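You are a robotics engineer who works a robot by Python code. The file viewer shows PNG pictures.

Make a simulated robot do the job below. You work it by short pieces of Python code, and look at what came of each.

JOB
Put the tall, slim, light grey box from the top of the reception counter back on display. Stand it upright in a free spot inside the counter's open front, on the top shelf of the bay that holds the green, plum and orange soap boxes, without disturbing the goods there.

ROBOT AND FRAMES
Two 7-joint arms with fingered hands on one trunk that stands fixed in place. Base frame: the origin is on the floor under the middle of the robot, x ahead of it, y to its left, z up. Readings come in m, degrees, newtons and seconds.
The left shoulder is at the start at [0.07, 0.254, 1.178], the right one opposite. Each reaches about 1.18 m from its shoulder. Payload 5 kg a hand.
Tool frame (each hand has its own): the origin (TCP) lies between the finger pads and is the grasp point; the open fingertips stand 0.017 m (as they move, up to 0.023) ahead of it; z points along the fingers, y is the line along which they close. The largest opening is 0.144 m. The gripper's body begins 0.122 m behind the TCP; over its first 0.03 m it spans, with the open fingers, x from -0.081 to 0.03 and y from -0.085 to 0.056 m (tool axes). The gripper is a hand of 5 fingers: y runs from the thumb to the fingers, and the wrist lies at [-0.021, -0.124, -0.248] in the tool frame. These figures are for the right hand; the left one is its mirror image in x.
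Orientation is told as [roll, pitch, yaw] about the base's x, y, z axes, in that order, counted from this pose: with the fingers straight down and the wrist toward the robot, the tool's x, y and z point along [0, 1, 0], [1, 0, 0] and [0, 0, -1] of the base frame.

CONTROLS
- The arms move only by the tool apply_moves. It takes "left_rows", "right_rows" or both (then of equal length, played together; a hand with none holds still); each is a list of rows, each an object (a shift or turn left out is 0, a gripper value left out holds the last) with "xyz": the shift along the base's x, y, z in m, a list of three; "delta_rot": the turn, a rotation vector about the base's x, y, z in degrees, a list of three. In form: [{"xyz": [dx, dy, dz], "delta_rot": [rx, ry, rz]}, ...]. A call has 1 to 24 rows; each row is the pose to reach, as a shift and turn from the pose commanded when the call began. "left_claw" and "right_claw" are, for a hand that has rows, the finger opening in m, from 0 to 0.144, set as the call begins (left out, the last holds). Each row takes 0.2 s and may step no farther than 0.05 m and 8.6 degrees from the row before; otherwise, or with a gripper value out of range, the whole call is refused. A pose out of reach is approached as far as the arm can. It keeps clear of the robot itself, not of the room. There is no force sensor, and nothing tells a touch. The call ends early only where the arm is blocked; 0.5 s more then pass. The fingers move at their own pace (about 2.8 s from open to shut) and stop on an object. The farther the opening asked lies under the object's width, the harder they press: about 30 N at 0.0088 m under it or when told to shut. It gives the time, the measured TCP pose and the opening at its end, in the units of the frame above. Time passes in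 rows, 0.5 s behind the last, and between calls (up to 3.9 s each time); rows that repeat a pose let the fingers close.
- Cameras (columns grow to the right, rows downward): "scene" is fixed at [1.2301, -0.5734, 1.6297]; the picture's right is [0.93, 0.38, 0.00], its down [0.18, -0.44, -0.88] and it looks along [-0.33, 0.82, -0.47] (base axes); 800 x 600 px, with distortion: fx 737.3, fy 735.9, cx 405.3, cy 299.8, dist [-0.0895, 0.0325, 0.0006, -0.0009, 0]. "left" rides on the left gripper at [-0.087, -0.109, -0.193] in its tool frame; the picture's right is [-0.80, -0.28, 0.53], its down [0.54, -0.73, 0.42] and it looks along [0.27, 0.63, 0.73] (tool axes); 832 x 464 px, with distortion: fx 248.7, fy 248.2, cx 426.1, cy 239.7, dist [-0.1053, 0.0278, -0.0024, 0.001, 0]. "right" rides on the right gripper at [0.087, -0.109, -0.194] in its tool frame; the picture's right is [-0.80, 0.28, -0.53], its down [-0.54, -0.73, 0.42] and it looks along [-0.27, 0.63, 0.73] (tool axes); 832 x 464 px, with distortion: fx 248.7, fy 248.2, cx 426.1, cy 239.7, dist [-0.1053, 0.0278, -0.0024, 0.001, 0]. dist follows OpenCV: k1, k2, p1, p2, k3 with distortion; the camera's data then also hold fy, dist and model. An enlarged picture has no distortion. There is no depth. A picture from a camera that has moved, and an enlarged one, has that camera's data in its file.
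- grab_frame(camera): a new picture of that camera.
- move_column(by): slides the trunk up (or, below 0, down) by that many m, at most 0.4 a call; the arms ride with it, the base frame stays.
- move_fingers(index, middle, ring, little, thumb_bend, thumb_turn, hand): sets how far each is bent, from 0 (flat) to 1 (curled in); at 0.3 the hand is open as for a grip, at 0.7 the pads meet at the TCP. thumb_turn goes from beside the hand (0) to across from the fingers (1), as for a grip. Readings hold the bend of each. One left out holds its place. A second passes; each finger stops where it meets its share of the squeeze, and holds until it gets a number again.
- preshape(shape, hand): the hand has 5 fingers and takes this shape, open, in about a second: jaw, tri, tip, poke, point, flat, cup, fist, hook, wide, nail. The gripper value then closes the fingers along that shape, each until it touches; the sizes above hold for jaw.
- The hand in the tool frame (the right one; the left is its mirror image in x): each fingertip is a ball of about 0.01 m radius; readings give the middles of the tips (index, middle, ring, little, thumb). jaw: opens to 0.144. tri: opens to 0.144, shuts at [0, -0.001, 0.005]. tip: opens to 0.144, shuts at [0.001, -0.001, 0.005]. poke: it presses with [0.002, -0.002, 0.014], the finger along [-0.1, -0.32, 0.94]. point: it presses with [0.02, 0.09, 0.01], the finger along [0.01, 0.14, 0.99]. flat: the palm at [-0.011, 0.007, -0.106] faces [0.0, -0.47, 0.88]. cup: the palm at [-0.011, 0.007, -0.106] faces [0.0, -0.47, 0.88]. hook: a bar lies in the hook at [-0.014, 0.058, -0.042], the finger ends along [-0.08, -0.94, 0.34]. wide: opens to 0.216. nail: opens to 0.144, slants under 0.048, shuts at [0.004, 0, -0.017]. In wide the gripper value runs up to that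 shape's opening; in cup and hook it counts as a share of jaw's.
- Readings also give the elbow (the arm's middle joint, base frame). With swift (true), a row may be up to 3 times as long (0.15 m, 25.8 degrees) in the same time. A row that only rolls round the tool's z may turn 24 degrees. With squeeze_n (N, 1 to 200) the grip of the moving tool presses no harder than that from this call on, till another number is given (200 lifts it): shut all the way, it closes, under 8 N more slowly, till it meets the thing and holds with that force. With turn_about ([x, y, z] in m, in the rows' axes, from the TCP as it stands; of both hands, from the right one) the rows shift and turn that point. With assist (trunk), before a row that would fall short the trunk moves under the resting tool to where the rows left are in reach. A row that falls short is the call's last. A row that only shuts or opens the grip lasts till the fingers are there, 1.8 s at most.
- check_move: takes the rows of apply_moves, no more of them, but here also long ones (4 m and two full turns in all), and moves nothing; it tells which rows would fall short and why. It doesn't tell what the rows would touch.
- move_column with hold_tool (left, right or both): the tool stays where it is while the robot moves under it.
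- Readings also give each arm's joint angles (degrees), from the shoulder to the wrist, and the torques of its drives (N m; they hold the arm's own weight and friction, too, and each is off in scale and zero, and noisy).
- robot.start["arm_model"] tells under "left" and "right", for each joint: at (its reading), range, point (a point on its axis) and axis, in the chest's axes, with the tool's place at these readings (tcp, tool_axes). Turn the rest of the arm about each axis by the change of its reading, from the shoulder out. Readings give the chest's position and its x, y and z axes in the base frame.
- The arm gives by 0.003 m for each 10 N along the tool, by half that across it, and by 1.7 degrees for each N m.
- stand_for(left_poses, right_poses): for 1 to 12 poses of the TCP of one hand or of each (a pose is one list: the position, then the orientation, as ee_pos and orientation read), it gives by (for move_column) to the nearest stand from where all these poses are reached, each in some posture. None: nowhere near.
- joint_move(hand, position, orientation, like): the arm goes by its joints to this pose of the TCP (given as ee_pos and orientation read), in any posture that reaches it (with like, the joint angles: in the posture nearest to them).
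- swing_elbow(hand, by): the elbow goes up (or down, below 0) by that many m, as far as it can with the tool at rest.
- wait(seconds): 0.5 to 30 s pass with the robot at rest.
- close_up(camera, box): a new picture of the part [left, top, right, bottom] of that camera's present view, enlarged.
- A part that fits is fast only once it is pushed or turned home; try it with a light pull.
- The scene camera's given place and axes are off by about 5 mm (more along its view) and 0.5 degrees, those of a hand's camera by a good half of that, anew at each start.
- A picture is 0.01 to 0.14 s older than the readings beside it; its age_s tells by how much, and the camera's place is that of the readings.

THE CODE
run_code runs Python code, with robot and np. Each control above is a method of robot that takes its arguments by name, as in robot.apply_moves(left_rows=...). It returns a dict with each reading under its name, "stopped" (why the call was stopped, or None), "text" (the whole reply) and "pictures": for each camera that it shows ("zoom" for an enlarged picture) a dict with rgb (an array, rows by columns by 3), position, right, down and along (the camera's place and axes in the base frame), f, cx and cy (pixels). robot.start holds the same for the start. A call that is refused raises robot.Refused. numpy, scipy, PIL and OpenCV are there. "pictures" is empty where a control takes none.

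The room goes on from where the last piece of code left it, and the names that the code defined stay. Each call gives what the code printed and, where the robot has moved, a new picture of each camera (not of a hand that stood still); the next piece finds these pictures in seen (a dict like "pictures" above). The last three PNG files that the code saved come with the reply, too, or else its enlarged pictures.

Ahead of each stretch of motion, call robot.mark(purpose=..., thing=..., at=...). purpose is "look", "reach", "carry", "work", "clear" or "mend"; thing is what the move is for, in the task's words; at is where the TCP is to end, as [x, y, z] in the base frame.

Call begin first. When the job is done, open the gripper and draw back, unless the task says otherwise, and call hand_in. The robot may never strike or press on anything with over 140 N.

Request:
begin()

```text
The code runs in /workdir/runs/start0.
time_s: 0.0
left_ee_pos: [0.5923, 0.6192, 1.0477]
left_orientation: [-0.2, 0.1, 0.0]
left_finger_gap: 0.1438
left_shape: jaw
left_bend: [0.3, 0.3, 0.3, 0.3, 0.3, 0.97]
left_fingertips: [[-0.0094, 0.0808, 0.0053], [0.0155, 0.0814, 0.0057], [0.0392, 0.0832, 0.0005], [0.061, 0.0804, -0.0262], [0.0002, -0.0829, 0.0033]]
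left_joint angles: [12.9, 66.2, 24.3, 112.2, 69.2, -96.2, 11.1]
left_joint torques: [26.4, 27.83, 13.43, 5.34, -0.26, 3.18, 0.21]
left_elbow: [0.1407, 0.6872, 1.0179]
right_ee_pos: [0.6004, 0.0361, 1.0621]
right_orientation: [-0.2, 0.1, 0.0]
right_finger_gap: 0.1437
right_shape: jaw
right_bend: [0.3, 0.3, 0.3, 0.3, 0.3, 0.97]
right_fingertips: [[0.0086, 0.0815, 0.0045], [-0.0165, 0.0817, 0.0059], [-0.0391, 0.082, -0.0002], [-0.0612, 0.0805, -0.0263], [-0.0007, -0.0836, 0.0026]]
right_joint angles: [95.9, 23.9, -77.1, 121.9, -115.0, 103.7, -88.4]
right_joint torques: [39.12, 2.77, 17.61, -4.55, -2.5, -0.3, -0.17]
right_elbow: [0.5099, -0.4122, 1.2317]
trunk travel left (down, up): [-0.275, 0.665]
chest position: [0.006, 0.0032, 1.1766]
chest axes: [[1.0, -0.0002, -0.0047], [0.0002, 1.0, -0.0025], [0.0047, 0.0025, 1.0]]
at 0 s; pictures: scene, right, left
```

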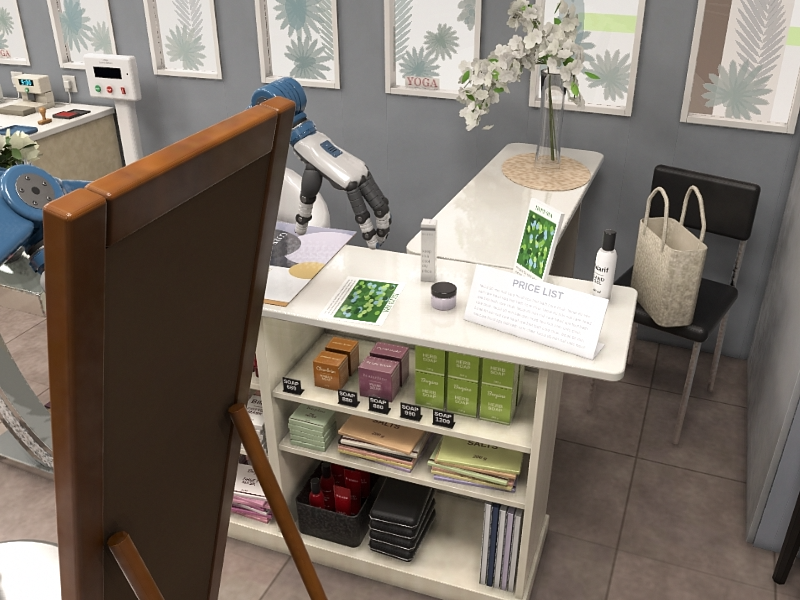

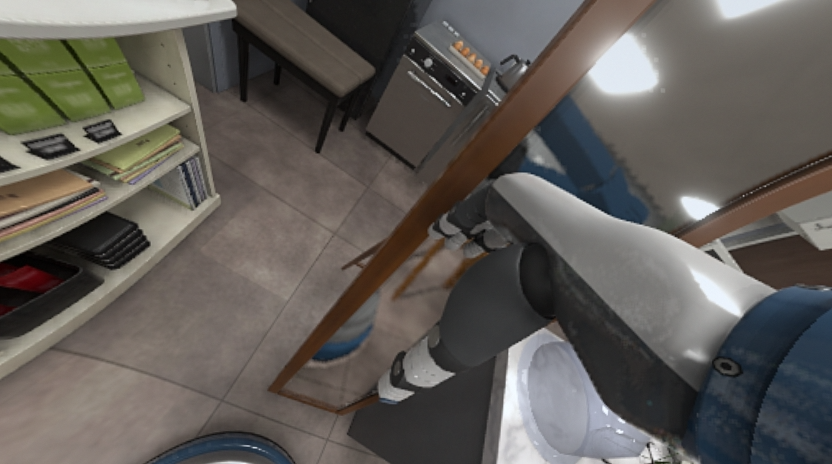

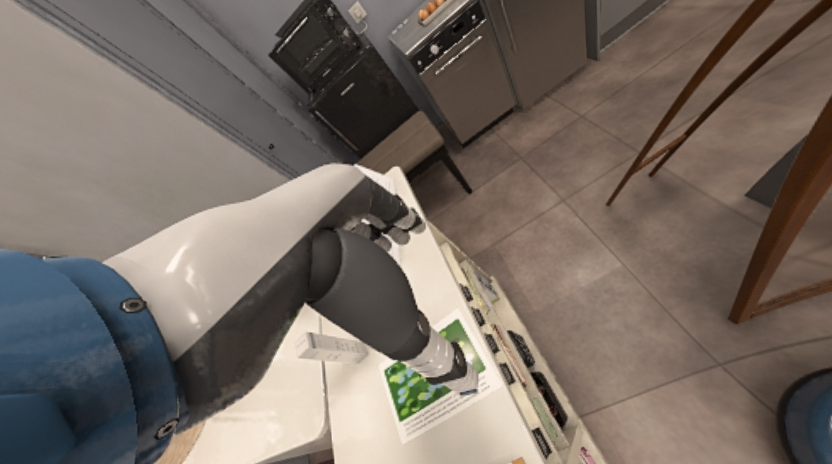

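```python
import numpy as np, cv2
from PIL import Image
print(robot.start.keys())
for k,v in robot.start['pictures'].items():
    print(k,{a:(b if a!='rgb' else b.shape) for a,b in v.items()})
print(robot.start['arm_model'])
z1=robot.close_up(camera='scene',box=[360,190,520,330])
z2=robot.close_up(camera='scene',box=[250,290,570,500])
z3=robot.close_up(camera='left',box=[260,280,420,400])
for z in (z1,z2,z3):
    print({a:(b if a!='rgb' else b.shape) for a,b in z['pictures']['zoom'].items()})
```

```text
dict_keys(['stopped', 'text', 'time_s', 'left_ee_pos', 'left_orientation', 'left_finger_gap', 'left_shape', 'left_bend', 'left_fingertips', 'left_joint angles', 'left_joint torques', 'left_elbow', 'right_ee_pos', 'right_orientation', 'right_finger_gap', 'right_shape', 'right_bend', 'right_fingertips', 'right_joint angles', 'right_joint torques', 'right_elbow', 'trunk travel left (down, up)', 'chest position', 'chest axes', 'pictures', 'arm_model'])
scene {'position': array([ 1.2301, -0.5734,  1.6297]), 'right': array([0.9265, 0.3764, 0.    ]), 'down': array([ 0.1787, -0.4398, -0.8801]), 'along': array([-0.3313,  0.8154, -0.4747]), 'f': 737.3, 'cx': 405.3, 'cy': 299.8, 'fy': 735.9, 'dist': array([-0.0895,  0.0325,  0.0006, -0.0009,  0.    ]), 'model': 'radial', 'age_s': 0.029, 'rgb': (600, 800, 3)}
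right {'position': array([0.4928, 0.1228, 1.2549]), 'right': array([ 0.284 , -0.796 ,  0.5345]), 'down': array([-0.727 , -0.5422, -0.4212]), 'along': array([ 0.6251, -0.269 , -0.7328]), 'f': 248.7, 'cx': 426.1, 'cy': 239.7, 'fy': 248.2, 'dist': array([-0.1053,  0.0278, -0.0024,  0.001 ,  0.    ]), 'model': 'radial', 'age_s': 0.031, 'rgb': (464, 832, 3)}
left {'position': array([0.4811, 0.5326, 1.2409]), 'right': array([-0.2846, -0.7972, -0.5325]), 'down': array([-0.7262,  0.5419, -0.4231]), 'along': array([ 0.6258,  0.2663, -0.7331]), 'f': 248.7, 'cx': 426.1, 'cy': 239.7, 'fy': 248.2, 'dist': array([-0.1053,  0.0278, -0.0024,  0.001 ,  0.    ]), 'model': 'radial', 'age_s': 0.026, 'rgb': (464, 832, 3)}
{'left': {'at': [12.87, 66.24, 24.26, 112.16, 69.16, -96.2, 11.07], 'range': [[-66.0, 170.0], [-23.0, 147.0], [-147.0, 147.0], [2.0, 144.0], [-164.0, 164.0], [-115.0, 115.0], [-172.0, 172.0]], 'point': [[0.0645, 0.1687, 0.0012], [0.0645, 0.2508, 0.0014], [0.0773, 0.3794, -0.0534], [0.1355, 0.6853, -0.161], [0.2471, 0.6906, -0.0723], [0.4553, 0.6337, 0.127], [0.4887, 0.6339, 0.0834]], 'axis': [[0.0, -1.0, -0.0025], [0.9738, -0.0006, 0.2273], [-0.0916, -0.9162, 0.3901], [0.5898, -0.3655, -0.7201], [-0.7086, 0.1936, -0.6786], [-0.1523, -0.9809, -0.1208], [-0.6084, -0.0032, 0.7936]], 'slides': [False, False, False, False, False, False, False], 'tcp': [0.5816, 0.6134, -0.1202], 'tool_axes': [[-0.0001, 1.0, 0.004], [1.0, 0.0, 0.0082], [0.0082, 0.004, -1.0]]}, 'right': {'at': [95.88, 23.92, -77.09, 121.85, -115.05, 103.73, -88.36], 'range': [[-66.0, 170.0], [-23.0, 147.0], [-147.0, 147.0], [2.0, 144.0], [-164.0, 164.0], [-115.0, 115.0], [-172.0, 172.0]], 'point': [[0.0645, -0.1746, 0.0003], [0.0645, -0.2567, 0.0001], [0.1921, -0.3136, 0.0137], [0.5028, -0.4152, 0.0549], [0.5138, -0.2767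, 0.0869], [0.465, 0.0084, 0.1385], [0.4984, 0.0085, 0.0948]], 'axis': [[0.0, -1.0, -0.0025], [0.1072, 0.0025, -0.9942], [0.9089, -0.4057, 0.0969], [-0.1945, -0.2066, 0.9589], [-0.1663, 0.9704, 0.1754], [-0.7934, -0.026, -0.6081], [0.6083, 0.003, -0.7937]], 'slides': [False, False, False, False, False, False, False], 'tcp': [0.5913, 0.0306, -0.1087], 'tool_axes': [[0.0002, 1.0, 0.0039], [1.0, -0.0002, 0.0081], [0.0081, 0.0039, -1.0]]}}
{'position': array([ 1.2301, -0.5734,  1.6297]), 'right': array([0.9265, 0.3764, 0.    ]), 'down': array([ 0.1787, -0.4398, -0.8801]), 'along': array([-0.3313,  0.8154, -0.4747]), 'f': 3148.2, 'cx': 250.7, 'cy': 472.1, 'age_s': 0.029, 'rgb': (602, 800, 3)}
{'position': array([ 1.2301, -0.5734,  1.6297]), 'right': array([0.9265, 0.3764, 0.    ]), 'down': array([ 0.1787, -0.4398, -0.8801]), 'along': array([-0.3313,  0.8154, -0.4747]), 'f': 1824.4, 'cx': 387.7, 'cy': 62.1, 'age_s': 0.029, 'rgb': (602, 800, 3)}
{'position': array([0.4811, 0.5326, 1.2409]), 'right': array([-0.2846, -0.7972, -0.5325]), 'down': array([-0.7262,  0.5419, -0.4231]), 'along': array([ 0.6258,  0.2663, -0.7331]), 'f': 846.6, 'cx': 735.5, 'cy': -138.4, 'age_s': 0.026, 'rgb': (461, 832, 3)}
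at 0 s; pictures: 002_zoom.png, 003_zoom.png, 004_zoom.png
```

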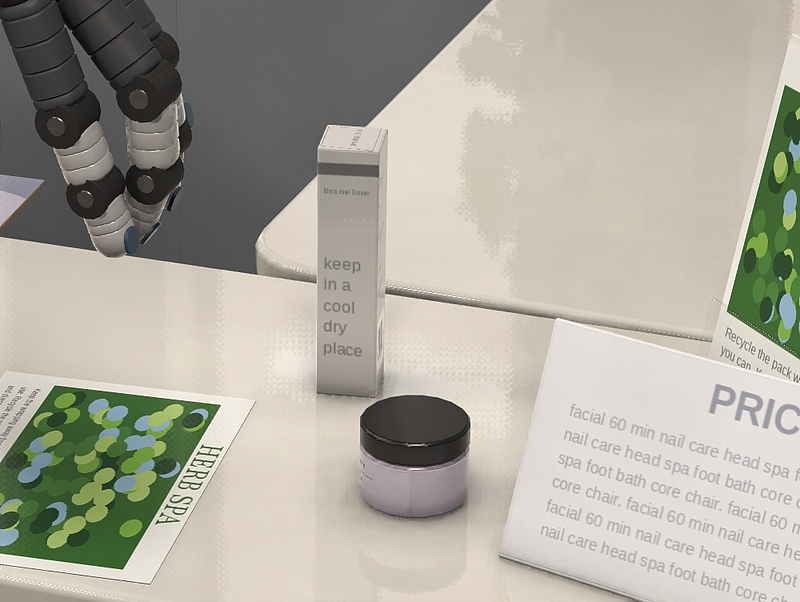

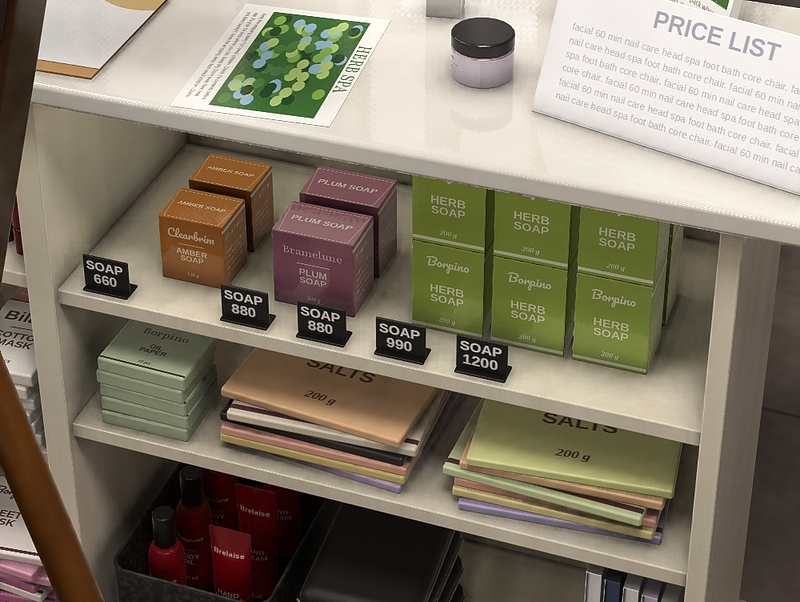

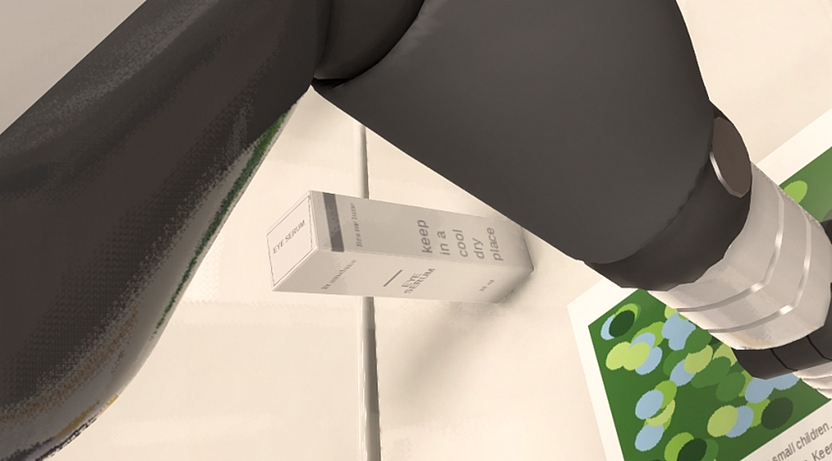

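```python
def ray(c,uv):
    u,v=uv
    if 'dist' in c and c['dist'] is not None:
        K=np.array([[c['f'],0,c['cx']],[0,c.get('fy',c['f']),c['cy']],[0,0,1]])
        p=cv2.undistortPointsIter(np.array([[[u,v]]],float),K,np.array(c['dist']),None,None,(3,100,1e-9))[0,0]
    else:
        p=[(u-c['cx'])/c['f'],(v-c['cy'])/c['f']]
    d=p[0]*np.array(c['right'])+p[1]*np.array(c['down'])+np.array(c['along'])
    return np.array(c['position']),d/np.linalg.norm(d)
def tri(*obs):
    A=np.zeros((3,3));b=np.zeros(3);R=[ray(c,uv) for c,uv in obs]
    for o,d in R:
        M=np.eye(3)-np.outer(d,d);A+=M;b+=M@o
    p=np.linalg.solve(A,b)
    return p.round(4),[round(float(np.linalg.norm(np.cross(p-o,d))),4) for o,d in R]
def onp(c,uv,ax,val):
    o,d=ray(c,uv);return (o+d*(val-o[ax])/d[ax]).round(4)
def proj(c,P):
    P=np.atleast_2d(P)-np.array(c['position'])
    q=np.stack([P@c['right'],P@c['down'],P@c['along']],1)
    x=q[:,0]/q[:,2];y=q[:,1]/q[:,2]
    if 'dist' in c and c['dist'] is not None:
        k1,k2,p1,p2,k3=c['dist'];r2=x*x+y*y;s=1+k1*r2+k2*r2**2+k3*r2**3
        x,y=x*s+2*p1*x*y+p2*(r2+2*x*x),y*s+p1*(r2+2*y*y)+2*p2*x*y
    return np.stack([c['f']*x+c['cx'],c.get('fy',c['f'])*y+c['cy']],1)
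Z1,Z2,Z3=[z['pictures']['zoom'] for z in (z1,z2,z3)]
S0,R0,L0=[robot.start['pictures'][k] for k in ('scene','right','left')]
for a,b in [((318,149),(317,251)),((380,153),(310,191)),((327,125),(273,290)),((388,128),(266,226)),((317,393),(533,268))]:
    print(tri((Z1,a),(Z3,b)))
z4=robot.close_up(camera='right',box=[0,0,250,200]);Z4=z4['pictures']['zoom']
z5=robot.close_up(camera='scene',box=[255,300,395,420]);Z5=z5['pictures']['zoom']
z6=robot.close_up(camera='left',box=[400,220,620,464]);Z6=z6['pictures']['zoom']
```

```text
(array([0.663 , 0.9148, 0.9667]), [0.0042, 0.0042])
(array([0.6966, 0.9215, 0.9668]), [0.0043, 0.0043])
(array([0.6565, 0.9458, 0.968 ]), [0.0043, 0.0043])
(array([0.6906, 0.9514, 0.9697]), [0.0039, 0.0039])
(array([0.6643, 0.9111, 0.8199]), [0.0046, 0.0046])
at 0 s; pictures: 005_zoom.png, 006_zoom.png, 007_zoom.png
```

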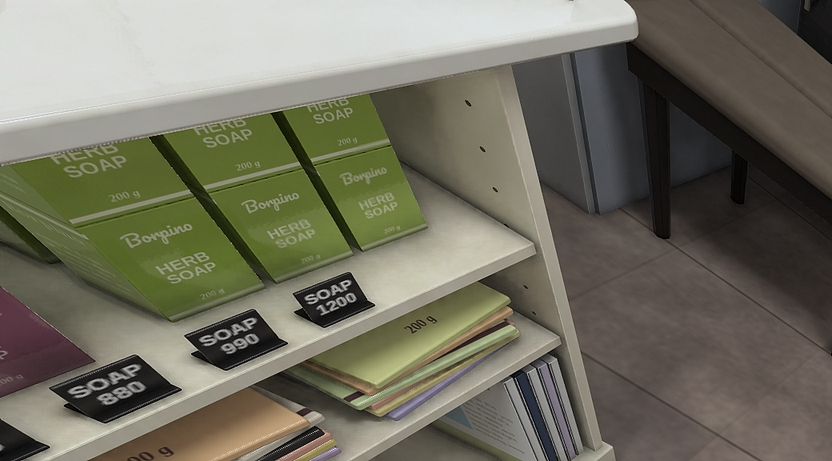

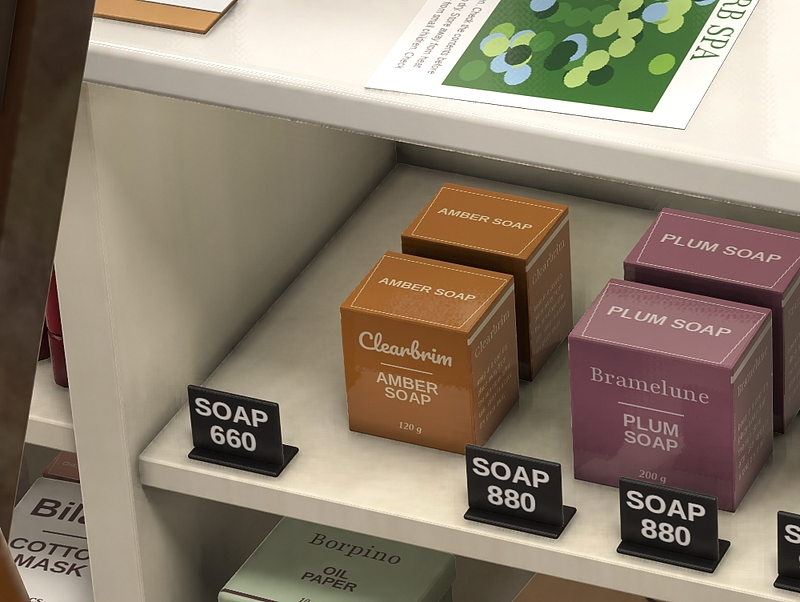

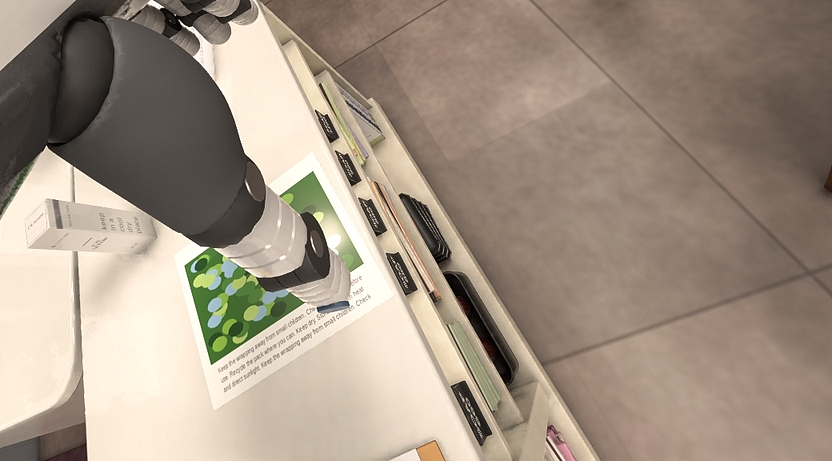

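```python
for n,a,b in [('shelf FR',(699,432),(535,245)),('green BR',(646,374),(428,227)),('green BL',(412,324),(171,321)),('1200TR',(508,346),(351,272)),('1200TL',(456,335),(293,293)),('990TR',(426,327),(254,308)),('990TL',(376,317),(185,334)),('880TR',(346,310),(135,354)),('880TL',(297,301),(50,387)),('plumBR',(355,317),(95,360))]:
    print(n,tri((Z2,a),(Z4,b)))
# leaflet corners
for n,a,b in [('leaf back-left',(246,4),(215,409)),('leaf back right',(390,19),(175,255)),('leaf front right',(330,126),(313,153)),('leaf front left',(172,106),(394,294))]:
    print(n,tri((Z2,a),(Z6,b)))
z7=robot.close_up(camera='scene',box=[440,230,660,420]);Z7=z7['pictures']['zoom']
z8=robot.close_up(camera='scene',box=[0,60,400,360]);Z8=z8['pictures']['zoom']
z9=robot.close_up(camera='right',box=[200,0,832,464]);Z9=z9['pictures']['zoom']
```

```text
shelf FR (array([1.0035, 0.7204, 0.5526]), [0.0064, 0.0064])
green BR (array([0.938 , 0.7833, 0.5537]), [0.0058, 0.0058])
green BL (array([0.7044, 0.7751, 0.5518]), [0.0062, 0.0062])
1200TR (array([0.8185, 0.7285, 0.5909]), [0.0056, 0.0056])
1200TL (array([0.7681, 0.7264, 0.5914]), [0.0052, 0.0052])
990TR (array([0.7376, 0.7263, 0.5912]), [0.0061, 0.0061])
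990TL (array([0.688 , 0.7235, 0.5916]), [0.0056, 0.0056])
880TR (array([0.6562, 0.7241, 0.5897]), [0.0065, 0.0065])
880TL (array([0.6068, 0.7203, 0.5902]), [0.0057, 0.0057])
plumBR (array([0.6472, 0.766 , 0.5502]), [0.0067, 0.0067])
leaf back-left (array([0.4883, 0.8679, 0.8208]), [0.0055, 0.0055])
leaf back right (array([0.6344, 0.8879, 0.8213]), [0.0059, 0.0059])
leaf front right (array([0.6612, 0.6801, 0.8207]), [0.0058, 0.0058])
leaf front left (array([0.5164, 0.6589, 0.8226]), [0.0055, 0.0055])
at 0 s; pictures: 008_zoom.png, 009_zoom.png, 010_zoom.png
```

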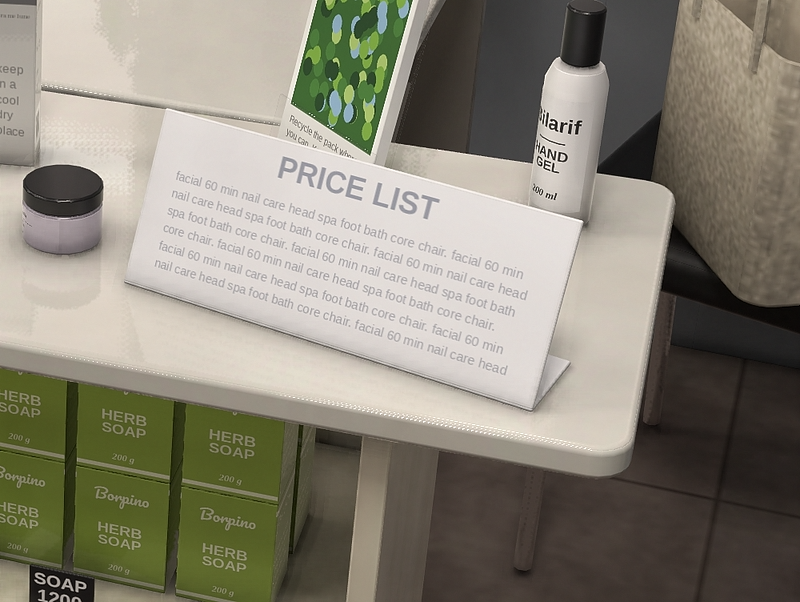

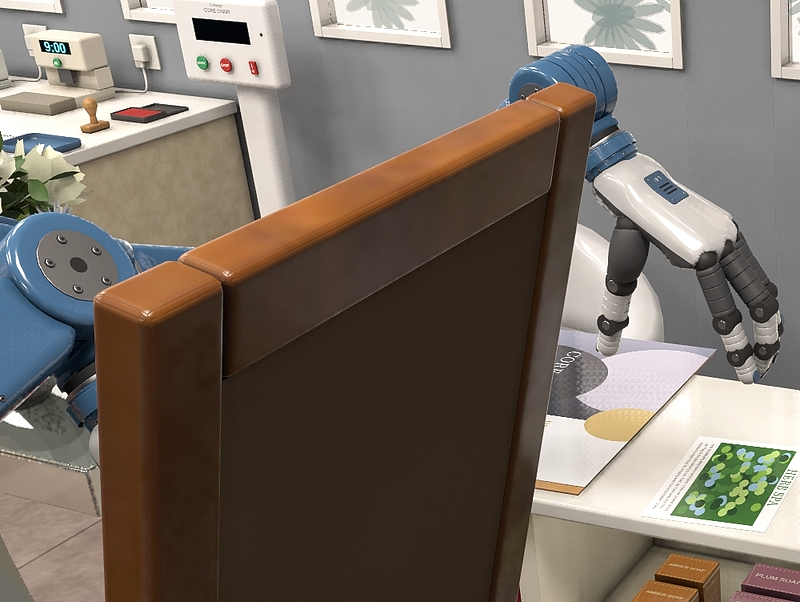

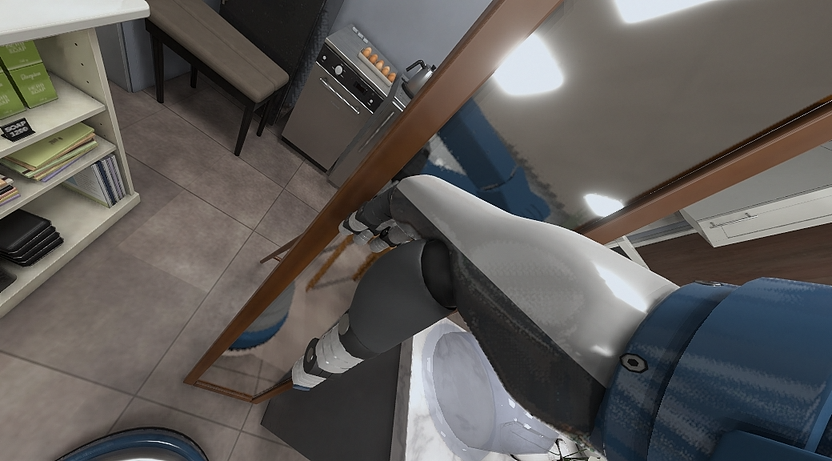

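```python
zs=0.552
for n,c,uv in [('shelf FL',Z5,(140,459)),('shelf BL',Z5,(397,163)),('shelf FR',Z2,(699,432)),('amber FL',Z5,(349,431)),('amber FR',Z5,(478,452)),('amber BR',Z5,(519,397)),('amber2 BR',Z5,(571,328)),('660 FL',Z5,(188,458)),('660 FR',Z5,(278,475)),('660 BR',Z5,(298,449)),('880 FL',Z5,(464,518)),('880 FR',Z5,(560,538)),('plum FL',Z5,(573,479)),('plum FR',Z5,(733,512)),('green BR',Z2,(646,374)),('green BL',Z2,(412,324)),('1200 FR',Z2,(503,383)),('1200 BR',Z2,(512,368)),('green back',Z2,(677,318))]:
    print(n,onp(c,uv,2,zs))
zt=0.821
for n,c,uv in [('top front',Z2,(35,84)),('top front',Z2,(400,152)),('top front',Z2,(795,226)),('top front',Z7,(590,449)),('top R',Z7,(640,420)),('top BR',Z7,(672,195)),('back',Z1,(0,238)),('back',Z1,(256,274)),('jar',Z1,(412,517)),('price FL',Z1,(499,557)),('price FR',Z7,(532,409)),('price BR',Z7,(571,361)),('poster',Z2,(92,79)),('poster',Z8,(716,350))]:
    print(n,onp(c,uv,2,zt))
def ortho(c,z,xr,yr,res=0.001):
    xs=np.arange(xr[0],xr[1],res);ys=np.arange(yr[1],yr[0],-res)
    X,Y=np.meshgrid(xs,ys);P=np.stack([X.ravel(),Y.ravel(),np.full(X.size,z)],1)
    uv=proj(c,P).astype(np.float32)
    im=cv2.remap(np.ascontiguousarray(c['rgb']),uv[:,0].reshape(X.shape),uv[:,1].reshape(X.shape),cv2.INTER_LINEAR)
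    for x in np.arange(np.ceil(xr[0]*10)/10,xr[1],0.1):
        u=int((x-xr[0])/res);cv2.line(im,(u,0),(u,im.shape[0]),(255,0,0),1);cv2.putText(im,'%.1f'%x,(u+2,12),0,0.45,(255,0,0))
    for y in np.arange(np.ceil(yr[0]*10)/10,yr[1],0.1):
        v=int((yr[1]-y)/res);cv2.line(im,(0,v),(im.shape[1],v),(255,0,0),1);cv2.putText(im,'%.1f'%y,(2,v-2),0,0.45,(255,0,0))
    return im
Image.fromarray(ortho(Z2,zs,(0.25,1.1),(0.6,1.1))).save('o1.png')
Image.fromarray(ortho(S0,zt,(0.1,1.25),(0.5,1.2))).save('o2.png')
Image.fromarray(ortho(R0,zs,(0.25,1.1),(0.6,1.1))).save('o3.png')
```

```text
shelf FL [0.3534 0.7023 0.552 ]
shelf BL [0.3381 1.0081 0.552 ]
shelf FR [1.0041 0.7309 0.552 ]
amber FL [0.439  0.7633 0.552 ]
amber FR [0.5079 0.7715 0.552 ]
amber BR [0.5057 0.8231 0.552 ]
amber2 BR [0.503  0.8913 0.552 ]
660 FL [0.3753 0.7121 0.552 ]
660 FR [0.4243 0.7164 0.552 ]
660 BR [0.4226 0.7397 0.552 ]
880 FL [0.5264 0.7192 0.552 ]
880 FR [0.5769 0.7222 0.552 ]
plum FL [0.562  0.7687 0.552 ]
plum FR [0.6466 0.7734 0.552 ]
green BR [0.9378 0.7945 0.552 ]
green BL [0.7042 0.7844 0.552 ]
1200 FR [0.817  0.7308 0.552 ]
1200 BR [0.8175 0.7555 0.552 ]
green back [0.9431 0.8921 0.552 ]
top front [0.3831 0.6554 0.821 ]
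top front [0.7364 0.6696 0.821 ]
top front [1.0718 0.6824 0.821 ]
top front [1.1538 0.6896 0.821 ]
top R [1.1785 0.7352 0.821 ]
top BR [1.161  1.0615 0.821 ]
back [0.4034 1.0432 0.821 ]
back [0.5725 1.0538 0.821 ]
jar [0.7633 0.8015 0.821 ]
price FL [0.819  0.7785 0.821 ]
price FR [1.1125 0.7223 0.821 ]
price BR [1.1267 0.7911 0.821 ]
poster [0.4265 0.6833 0.821 ]
poster [0.3902 1.1341 0.821 ]
at 0 s; pictures: o1.png, o2.png, o3.png
```

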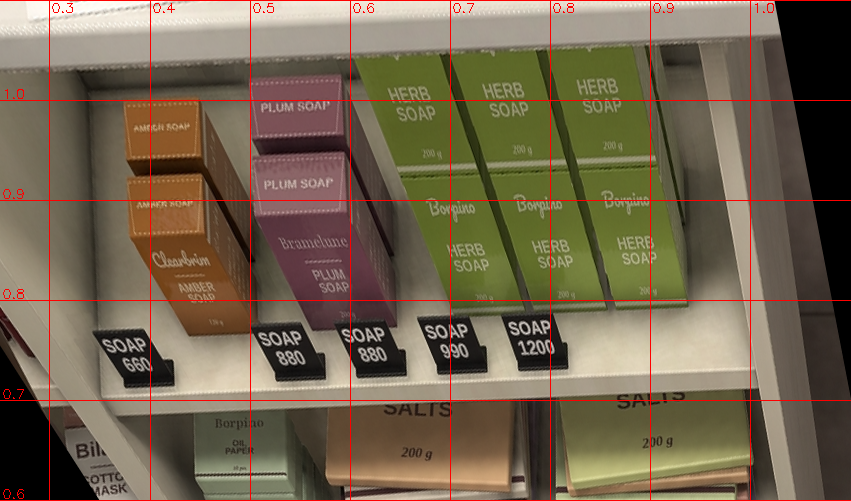

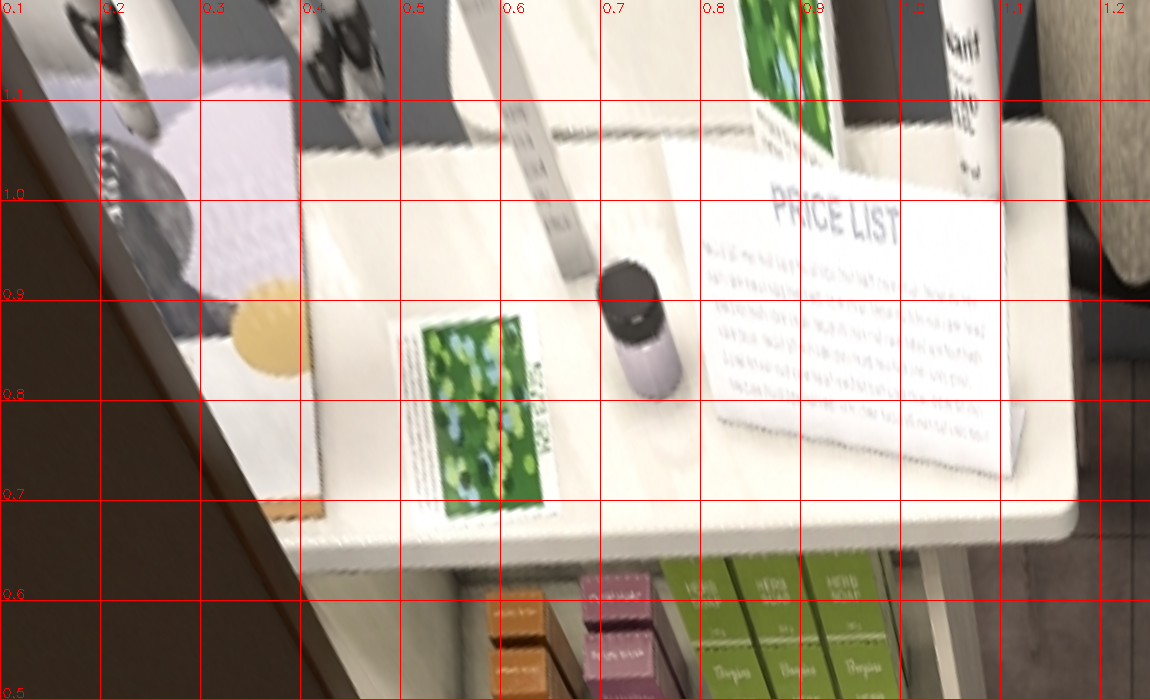

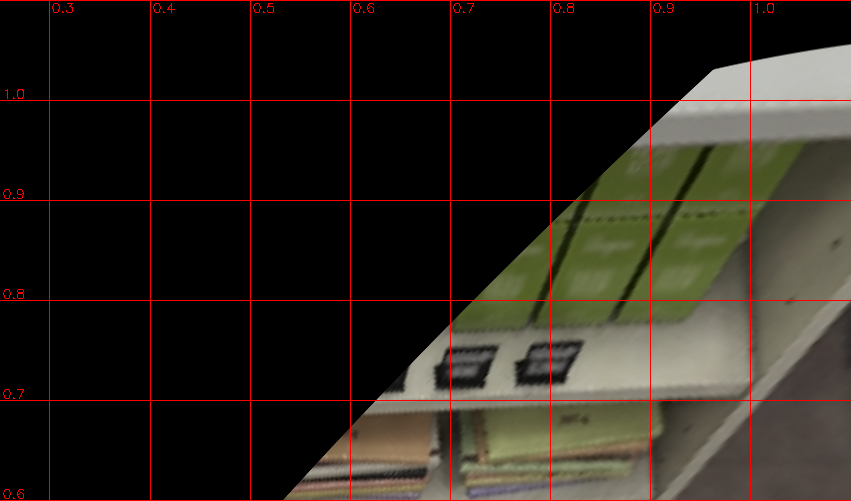

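```python
from scipy.spatial.transform import Rotation as Rot
from scipy.optimize import least_squares
AM=robot.start['arm_model']['left']
CH=np.array(robot.start['chest position']);CA=np.array(robot.start['chest axes']).T
def fk(q,ch=None,ca=None,M=AM):
    ch=CH if ch is None else np.array(ch); ca=CA if ca is None else ca
    R=np.eye(3);t=np.zeros(3);pts=[];axs=[]
    for i in range(7):
        p=np.array(M['point'][i]);a=np.array(M['axis'][i]);a=a/np.linalg.norm(a)
        pts.append(ch+ca@(R@p+t));axs.append(ca@R@a)
        Ri=Rot.from_rotvec(a*np.radians(q[i]-M['at'][i])).as_matrix()
        t=R@(p-Ri@p)+t;R=R@Ri
    return ch+ca@(R@np.array(M['tcp'])+t),ca@R@np.array(M['tool_axes']).T,np.array(pts),np.array(axs)
RB=np.array([[0,1,0],[1,0,0],[0,0,-1.]]).T
def o2R(o): return Rot.from_euler('xyz',o,degrees=True).as_matrix()@RB
def R2o(R): return Rot.from_matrix(R@RB.T).as_euler('xyz',degrees=True)
def side(az,pitch=0):
    a,p=np.radians([az,pitch])
    z=np.array([np.cos(a)*np.cos(p),np.sin(a)*np.cos(p),-np.sin(p)]);y=np.array([-np.sin(a),np.cos(a),0]);return np.stack([np.cross(y,z),y,z],1)
q0=np.array(robot.start['left_joint angles'])
print(fk(q0)[:3])
lo,hi=np.array(AM['range']).T
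def ik(P,R,qs,ch=None,w=1e-4):
    def f(q):
        p,r,_,_=fk(q,ch)
        return np.r_[p-P,0.3*Rot.from_matrix(r@R.T).as_rotvec(),w*np.radians(q-qs)]
    s=least_squares(f,np.clip(qs,lo+1,hi-1),bounds=(lo,hi));return s.x,np.linalg.norm(s.fun[:6])
rng=np.random.default_rng(0)
for name,P,R in [('pick',[0.677,0.933,0.945],side(11,5)),('place',[0.405,0.775,0.677],side(107.5,5))]:
    print(name,R2o(R));sol=[]
    for k in range(40):
        q,e=ik(np.array(P),R,rng.uniform(lo,hi))
        if e<1e-3: sol.append(q)
    for q in sorted(sol,key=lambda q:(q[5]>0,q[2])): print(q.round(0),fk(q)[2][3].round(2))
zz=robot.close_up(camera='scene',box=[270,110,420,260]);ZH=zz['pictures']['zoom']
Image.fromarray(ortho(S0,0.0,(-0.2,1.4),(-0.8,0.9),0.002)).save('o1.png')
Image.fromarray(ZH['rgb']).save('o2.png')
Image.fromarray(ortho(R0,0.0,(-0.2,1.6),(-1.0,0.9),0.002)).save('o3.png')
```

```text
(array([0.58717901, 0.61570261, 1.05254975]), array([[ 5.57814070e-04,  1.00003304e+00,  4.78637671e-03],
       [ 1.00001094e+00, -6.14954768e-04,  3.49193196e-04],
       [ 3.53562540e-04,  4.78563325e-03, -1.00004428e+00]]), array([[0.07053938, 0.1718901 , 1.1770751 ],
       [0.07055674, 0.2539906 , 1.17706985],
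       [0.0831738 , 0.38241149, 1.12180736],
       [0.14101933, 0.68795688, 1.01300902],
       [0.25291418, 0.69344268, 1.10132827],
       [0.46173593, 0.63698513, 1.30010737],
       [0.49498729, 0.63700466, 1.25639253]]))
pick [-85.   0. 101.]
[  90.   92. -120.   91.  -21.  -52. -148.] [0.08 0.72 1.16]
[  44.   92.  -75.   91.  -21.  -52. -145.] [0.09 0.72 1.17]
[ -34.  108.  -16.   91.  -16.  -58. -124.] [0.17 0.7  1.27]
[-14.  55.  23.  91. -19. -37. 161.] [0.04 0.64 0.92]
[  4.  33.  38.  91.  -4. -31. 114.] [0.12 0.53 0.8 ]
[  7.  29.  41.  91.  -0. -31. 104.] [0.15 0.5  0.79]
[ 14.  23.  48.  91.   7. -32.  85.] [0.2  0.46 0.78]
[ 75.   7. 106.  91.  20. -54. -16.] [0.51 0.35 1.05]
[ 90.  13. 119.  91.  15. -59. -35.] [0.52 0.39 1.16]
[ 94.  16. 124.  91.  13. -61. -41.] [0.51 0.41 1.19]
[120.  39. 147.  91.  -1. -64. -80.] [0.39 0.57 1.32]
[ 109.   93. -137.   91.  158.   51.   31.] [0.08 0.72 1.15]
[  93.   92. -122.   91.  159.   51.   32.] [0.08 0.72 1.16]
[ 54.  92. -86.  91. 159.  52.  34.] [0.09 0.72 1.17]
[-10.  50.  26.  91. 163.  36. -27.] [0.05 0.62 0.89]
[ -9.  48.  27.  91. 164.  35. -31.] [0.06 0.61 0.88]
[ -9.  48.  27.  91. 164.  35. -31.] [0.06 0.61 0.88]
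[-58.  86.  31.  91. 158.  50.  29.] [0.07 0.72 1.14]
[  27.   14.   59.   91. -164.   35. -123.] [0.29 0.4  0.79]
[  27.   14.   59.   91. -164.   35. -123.] [0.29 0.4  0.79]
[  30.   12.   62.   91. -162.   36. -130.] [0.31 0.38 0.8 ]
[  57.    5.   88.   91. -157.   47. -172.] [0.46 0.33 0.92]
[  57.    5.   88.   91. -157.   47. -172.] [0.46 0.33 0.92]
[  57.    5.   88.   91. -157.   47. -172.] [0.46 0.33 0.92]
[  69.    6.  100.   91. -159.   52.  172.] [0.5  0.34 1.01]
[  87.   12.  117.   91. -164.   58.  149.] [0.52 0.38 1.14]
[  87.   12.  117.   91. -164.   58.  149.] [0.52 0.38 1.14]
place [ -85.     0.  -162.5]
[  70.   49. -134.   66.   81. -114. -106.] [0.37 0.59 1.04]
[  75.    8.  147.   66.  154.  -74. -126.] [0.51 0.34 1.03]
[  75.    8.  147.   66.  154.  -74. -126.] [0.51 0.34 1.03]
[  75.   45. -147.   66.  -90.  108.   75.] [0.4  0.57 1.06]
[  75.   45. -147.   66.  -90.  109.   75.] [0.39 0.57 1.06]
[  69.   50. -133.   66. -100.  115.   74.] [0.36 0.59 1.04]
[  69.   50. -133.   66. -100.  115.   74.] [0.36 0.59 1.04]
[  69.   50. -133.   66. -100.  115.   74.] [0.36 0.59 1.04]
[ 16.  12.  27.  66. 100. 115.   4.] [0.23 0.37 0.75]
[ 16.  12.  27.  66. 100. 115.   4.] [0.23 0.37 0.75]
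[ 16.  12.  27.  66. 100. 115.   4.] [0.23 0.37 0.75]
[ 16.  11.  27.  66.  99. 115.   4.] [0.23 0.36 0.75]
[ 17.  10.  30.  66.  97. 113.   4.] [0.23 0.35 0.75]
[ 24.   1.  48.  66.  79. 101.   4.] [0.28 0.29 0.76]
[37. -6. 73. 66. 55. 86. 11.] [0.36 0.24 0.81]
[41. -7. 81. 66. 48. 82. 14.] [0.38 0.23 0.83]
[43. -7. 83. 66. 45. 81. 15.] [0.39 0.23 0.84]
[46. -8. 89. 66. 39. 79. 18.] [0.41 0.23 0.85]
[47. -8. 92. 66. 37. 78. 19.] [0.41 0.23 0.86]
[ 58.  -6. 110.  66.  18.  73.  29.] [0.46 0.24 0.92]
[ 60.  -5. 114.  66.  14.  72.  31.] [0.47 0.25 0.93]
[ 70.   2. 134.  66. -11.  72.  45.] [0.5  0.3  0.99]
[ 71.   3. 136.  66. -12.  72.  46.] [0.5 0.3 1. ]
at 0 s; pictures: o1.png, o2.png, o3.png
```

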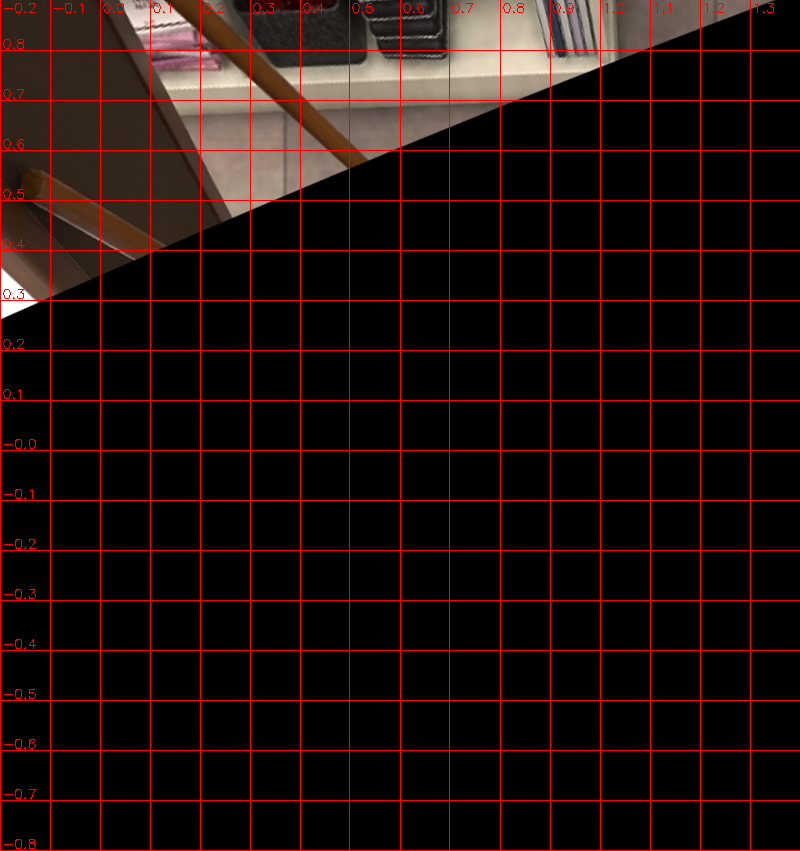

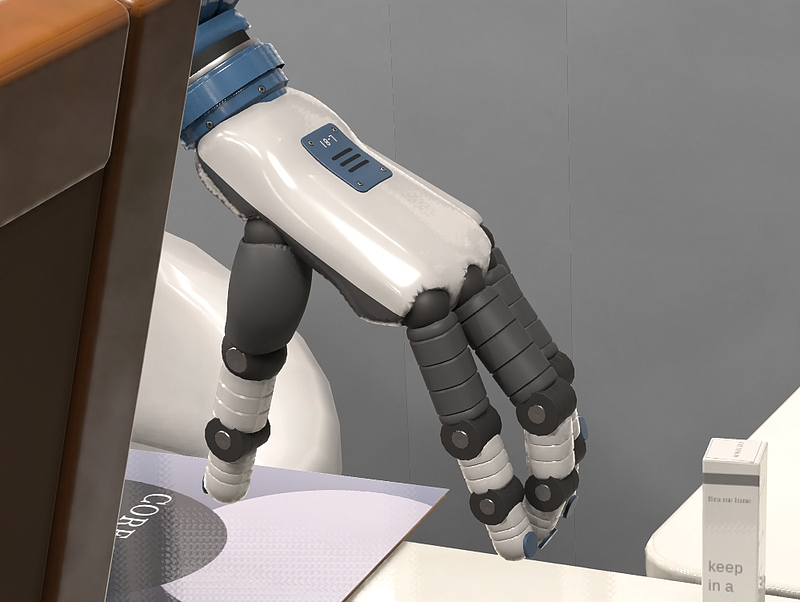

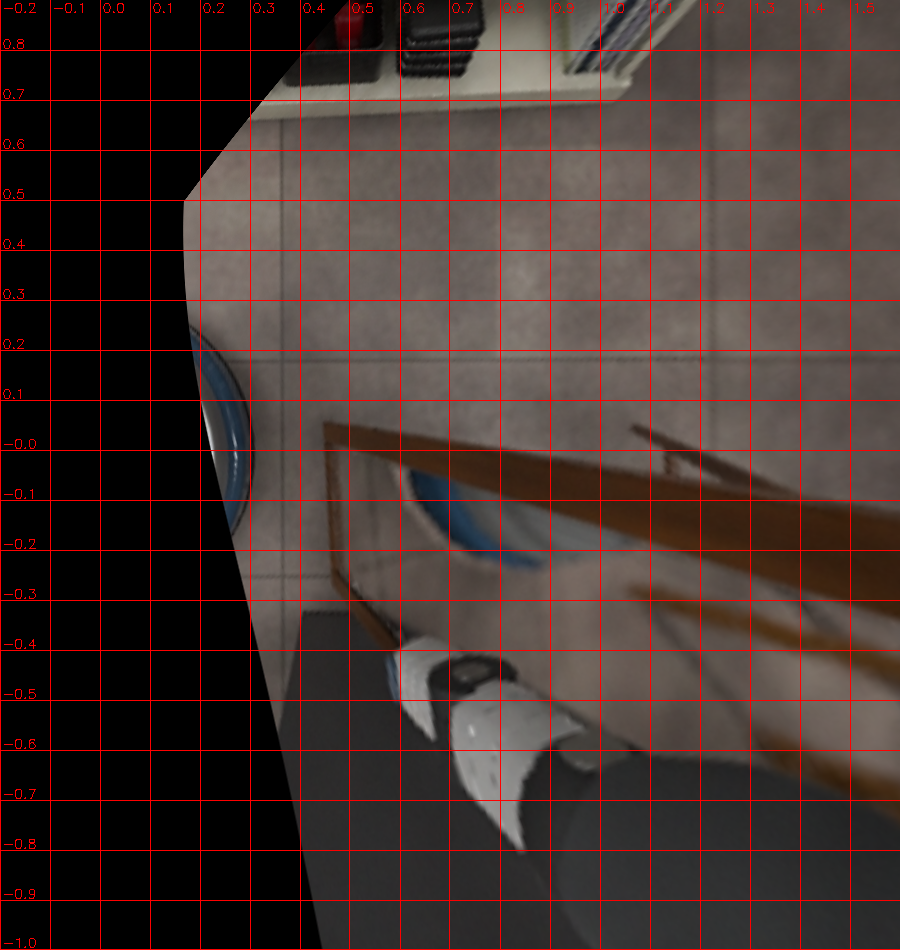

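```python
st=robot.start
P0=np.array(st['left_ee_pos']);Rl0=o2R(st['left_orientation'])
tips=P0+np.array(st['left_fingertips'])@Rl0.T
print(proj(ZH,tips).round(0))
for n,uv,xt in [('iMCP',(430,303),-0.009),('iPIP',(461,438),-0.02),('iDIP',(487,506),-0.02),('itip',(512,541),-0.009),('mMCP',(470,285),0.016),('mPIP',(537,412),0.006),('mDIP',(542,492),0.006),('th',(227,482),0),('thIP',(226,440),-0.011),('thMCP',(238,360),-0.011)]:
    print(n,((onp(ZH,uv,1,P0[1]+xt)-P0)@Rl0).round(3))
# mirror
print('mirror foot',onp(R0,(270,389),2,0),onp(R0,(340,414),2,0))
# bundle adjustment of the camera mounts
def adj(c,d):
    c=dict(c);R=Rot.from_rotvec(d[3:6]).as_matrix()
    c['position']=np.array(c['position'])+d[:3]
    for k in('right','down','along'): c[k]=R@np.array(c[k])
    return c
obsSL=[((Z1,a),(Z3,b)) for a,b in [((318,149),(317,251)),((380,153),(310,191)),((327,125),(273,290)),((388,128),(266,226)),((317,393),(533,268))]]+[((Z2,a),(Z6,b)) for a,b in [((246,4),(215,409)),((390,19),(175,255)),((330,126),(313,153)),((172,106),(394,294))]]
obsSR=[((Z2,a),(Z4,b)) for a,b in [((699,432),(535,245)),((646,374),(428,227)),((412,324),(171,321)),((508,346),(351,272)),((456,335),(293,293)),((426,327),(254,308)),((376,317),(185,334)),((346,310),(135,354)),((297,301),(50,387)),((355,317),(95,360))]]
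def gap(a,b):
    (o1,d1),(o2,d2)=ray(*a),ray(*b);n=np.cross(d1,d2);return (o2-o1)@n/np.linalg.norm(n)
def res(x):
    r=[gap((adj(a[0],x[:6]),a[1]),(adj(b[0],x[6:12]),b[1]))/0.001 for a,b in obsSL]
    r+=[gap((adj(a[0],x[:6]),a[1]),(adj(b[0],x[12:]),b[1]))/0.001 for a,b in obsSR]
    r+=list(((proj(adj(ZH,x[:6]),tips[[0,4]])-np.array([(512,541),(227,482)]))/5).ravel())
    r+=list(x/np.r_[[.004]*3,[.006]*3,[.002]*3,[.004]*3,[.002]*3,[.004]*3])
    return np.array(r)
s=least_squares(res,np.zeros(18));X=s.x;print(X.round(4),s.fun.round(1))
for a,b in obsSL: print(tri((adj(a[0],X[:6]),a[1]),(adj(b[0],X[6:12]),b[1])))
for a,b in obsSR: print(tri((adj(a[0],X[:6]),a[1]),(adj(b[0],X[12:]),b[1])))
```

```text
[[496. 549.]
 [518. 531.]
 [541. 505.]
 [552. 439.]
 [212. 488.]]
iMCP [-0.009  0.049 -0.117]
iPIP [-0.02   0.069 -0.055]
iDIP [-0.02   0.081 -0.022]
itip [-0.009  0.089 -0.   ]
mMCP [ 0.016  0.058 -0.119]
mPIP [ 0.006  0.097 -0.063]
mDIP [ 0.006  0.099 -0.022]
th [-0.    -0.074 -0.002]
thIP [-0.011 -0.066 -0.03 ]
thMCP [-0.011 -0.056 -0.074]
mirror foot [0.4533 0.048  0.    ] [ 0.4652 -0.2611  0.    ]
[-0.0011 -0.0014 -0.0004 -0.0039  0.0036  0.0029  0.0006  0.0004 -0.
 -0.0008 -0.001   0.001   0.0002  0.0003  0.0001  0.0019 -0.0009 -0.0007] [-0.   0.3  0.2 -0.5 -1.4 -0.3  1.2  0.7 -0.1  0.9 -0.4  0.2 -0.4 -1.4
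  0.4 -0.7  1.  -0.5  1.1  0.1  0.1  0.3 -0.1 -0.3 -0.4 -0.1 -0.7  0.6
  0.5  0.3  0.2 -0.  -0.2 -0.2  0.3  0.1  0.1  0.   0.5 -0.2 -0.2]
(array([0.6587, 0.9054, 0.9686]), [0.0, 0.0])
(array([0.6918, 0.9125, 0.9685]), [0.0001, 0.0001])
(array([0.6523, 0.9355, 0.9701]), [0.0001, 0.0001])
(array([0.6859, 0.9416, 0.9715]), [0.0002, 0.0002])
(array([0.6601, 0.9035, 0.8217]), [0.0007, 0.0007])
(array([0.4853, 0.8615, 0.8217]), [0.0001, 0.0001])
(array([0.6305, 0.8807, 0.8229]), [0.0006, 0.0006])
(array([0.6575, 0.6762, 0.8205]), [0.0004, 0.0004])
(array([0.5131, 0.6558, 0.8211]), [0.0001, 0.0001])
(array([0.9976, 0.7112, 0.5578]), [0.0004, 0.0004])
(array([0.9323, 0.7725, 0.5598]), [0.0002, 0.0002])
(array([0.7008, 0.7631, 0.5594]), [0.0001, 0.0001])
(array([0.8139, 0.7181, 0.5971]), [0.0002, 0.0002])
(array([0.764 , 0.7156, 0.5979]), [0.0007, 0.0007])
(array([0.7337, 0.7153, 0.5979]), [0.0002, 0.0002])
(array([0.6847, 0.7122, 0.5986]), [0.0003, 0.0003])
(array([0.6532, 0.7127, 0.5969]), [0.0005, 0.0005])
(array([0.6044, 0.7085, 0.5978]), [0.0003, 0.0003])
(array([0.6443, 0.7538, 0.5581]), [0.0006, 0.0006])
at 0 s; pictures: none, as the robot has not moved
```

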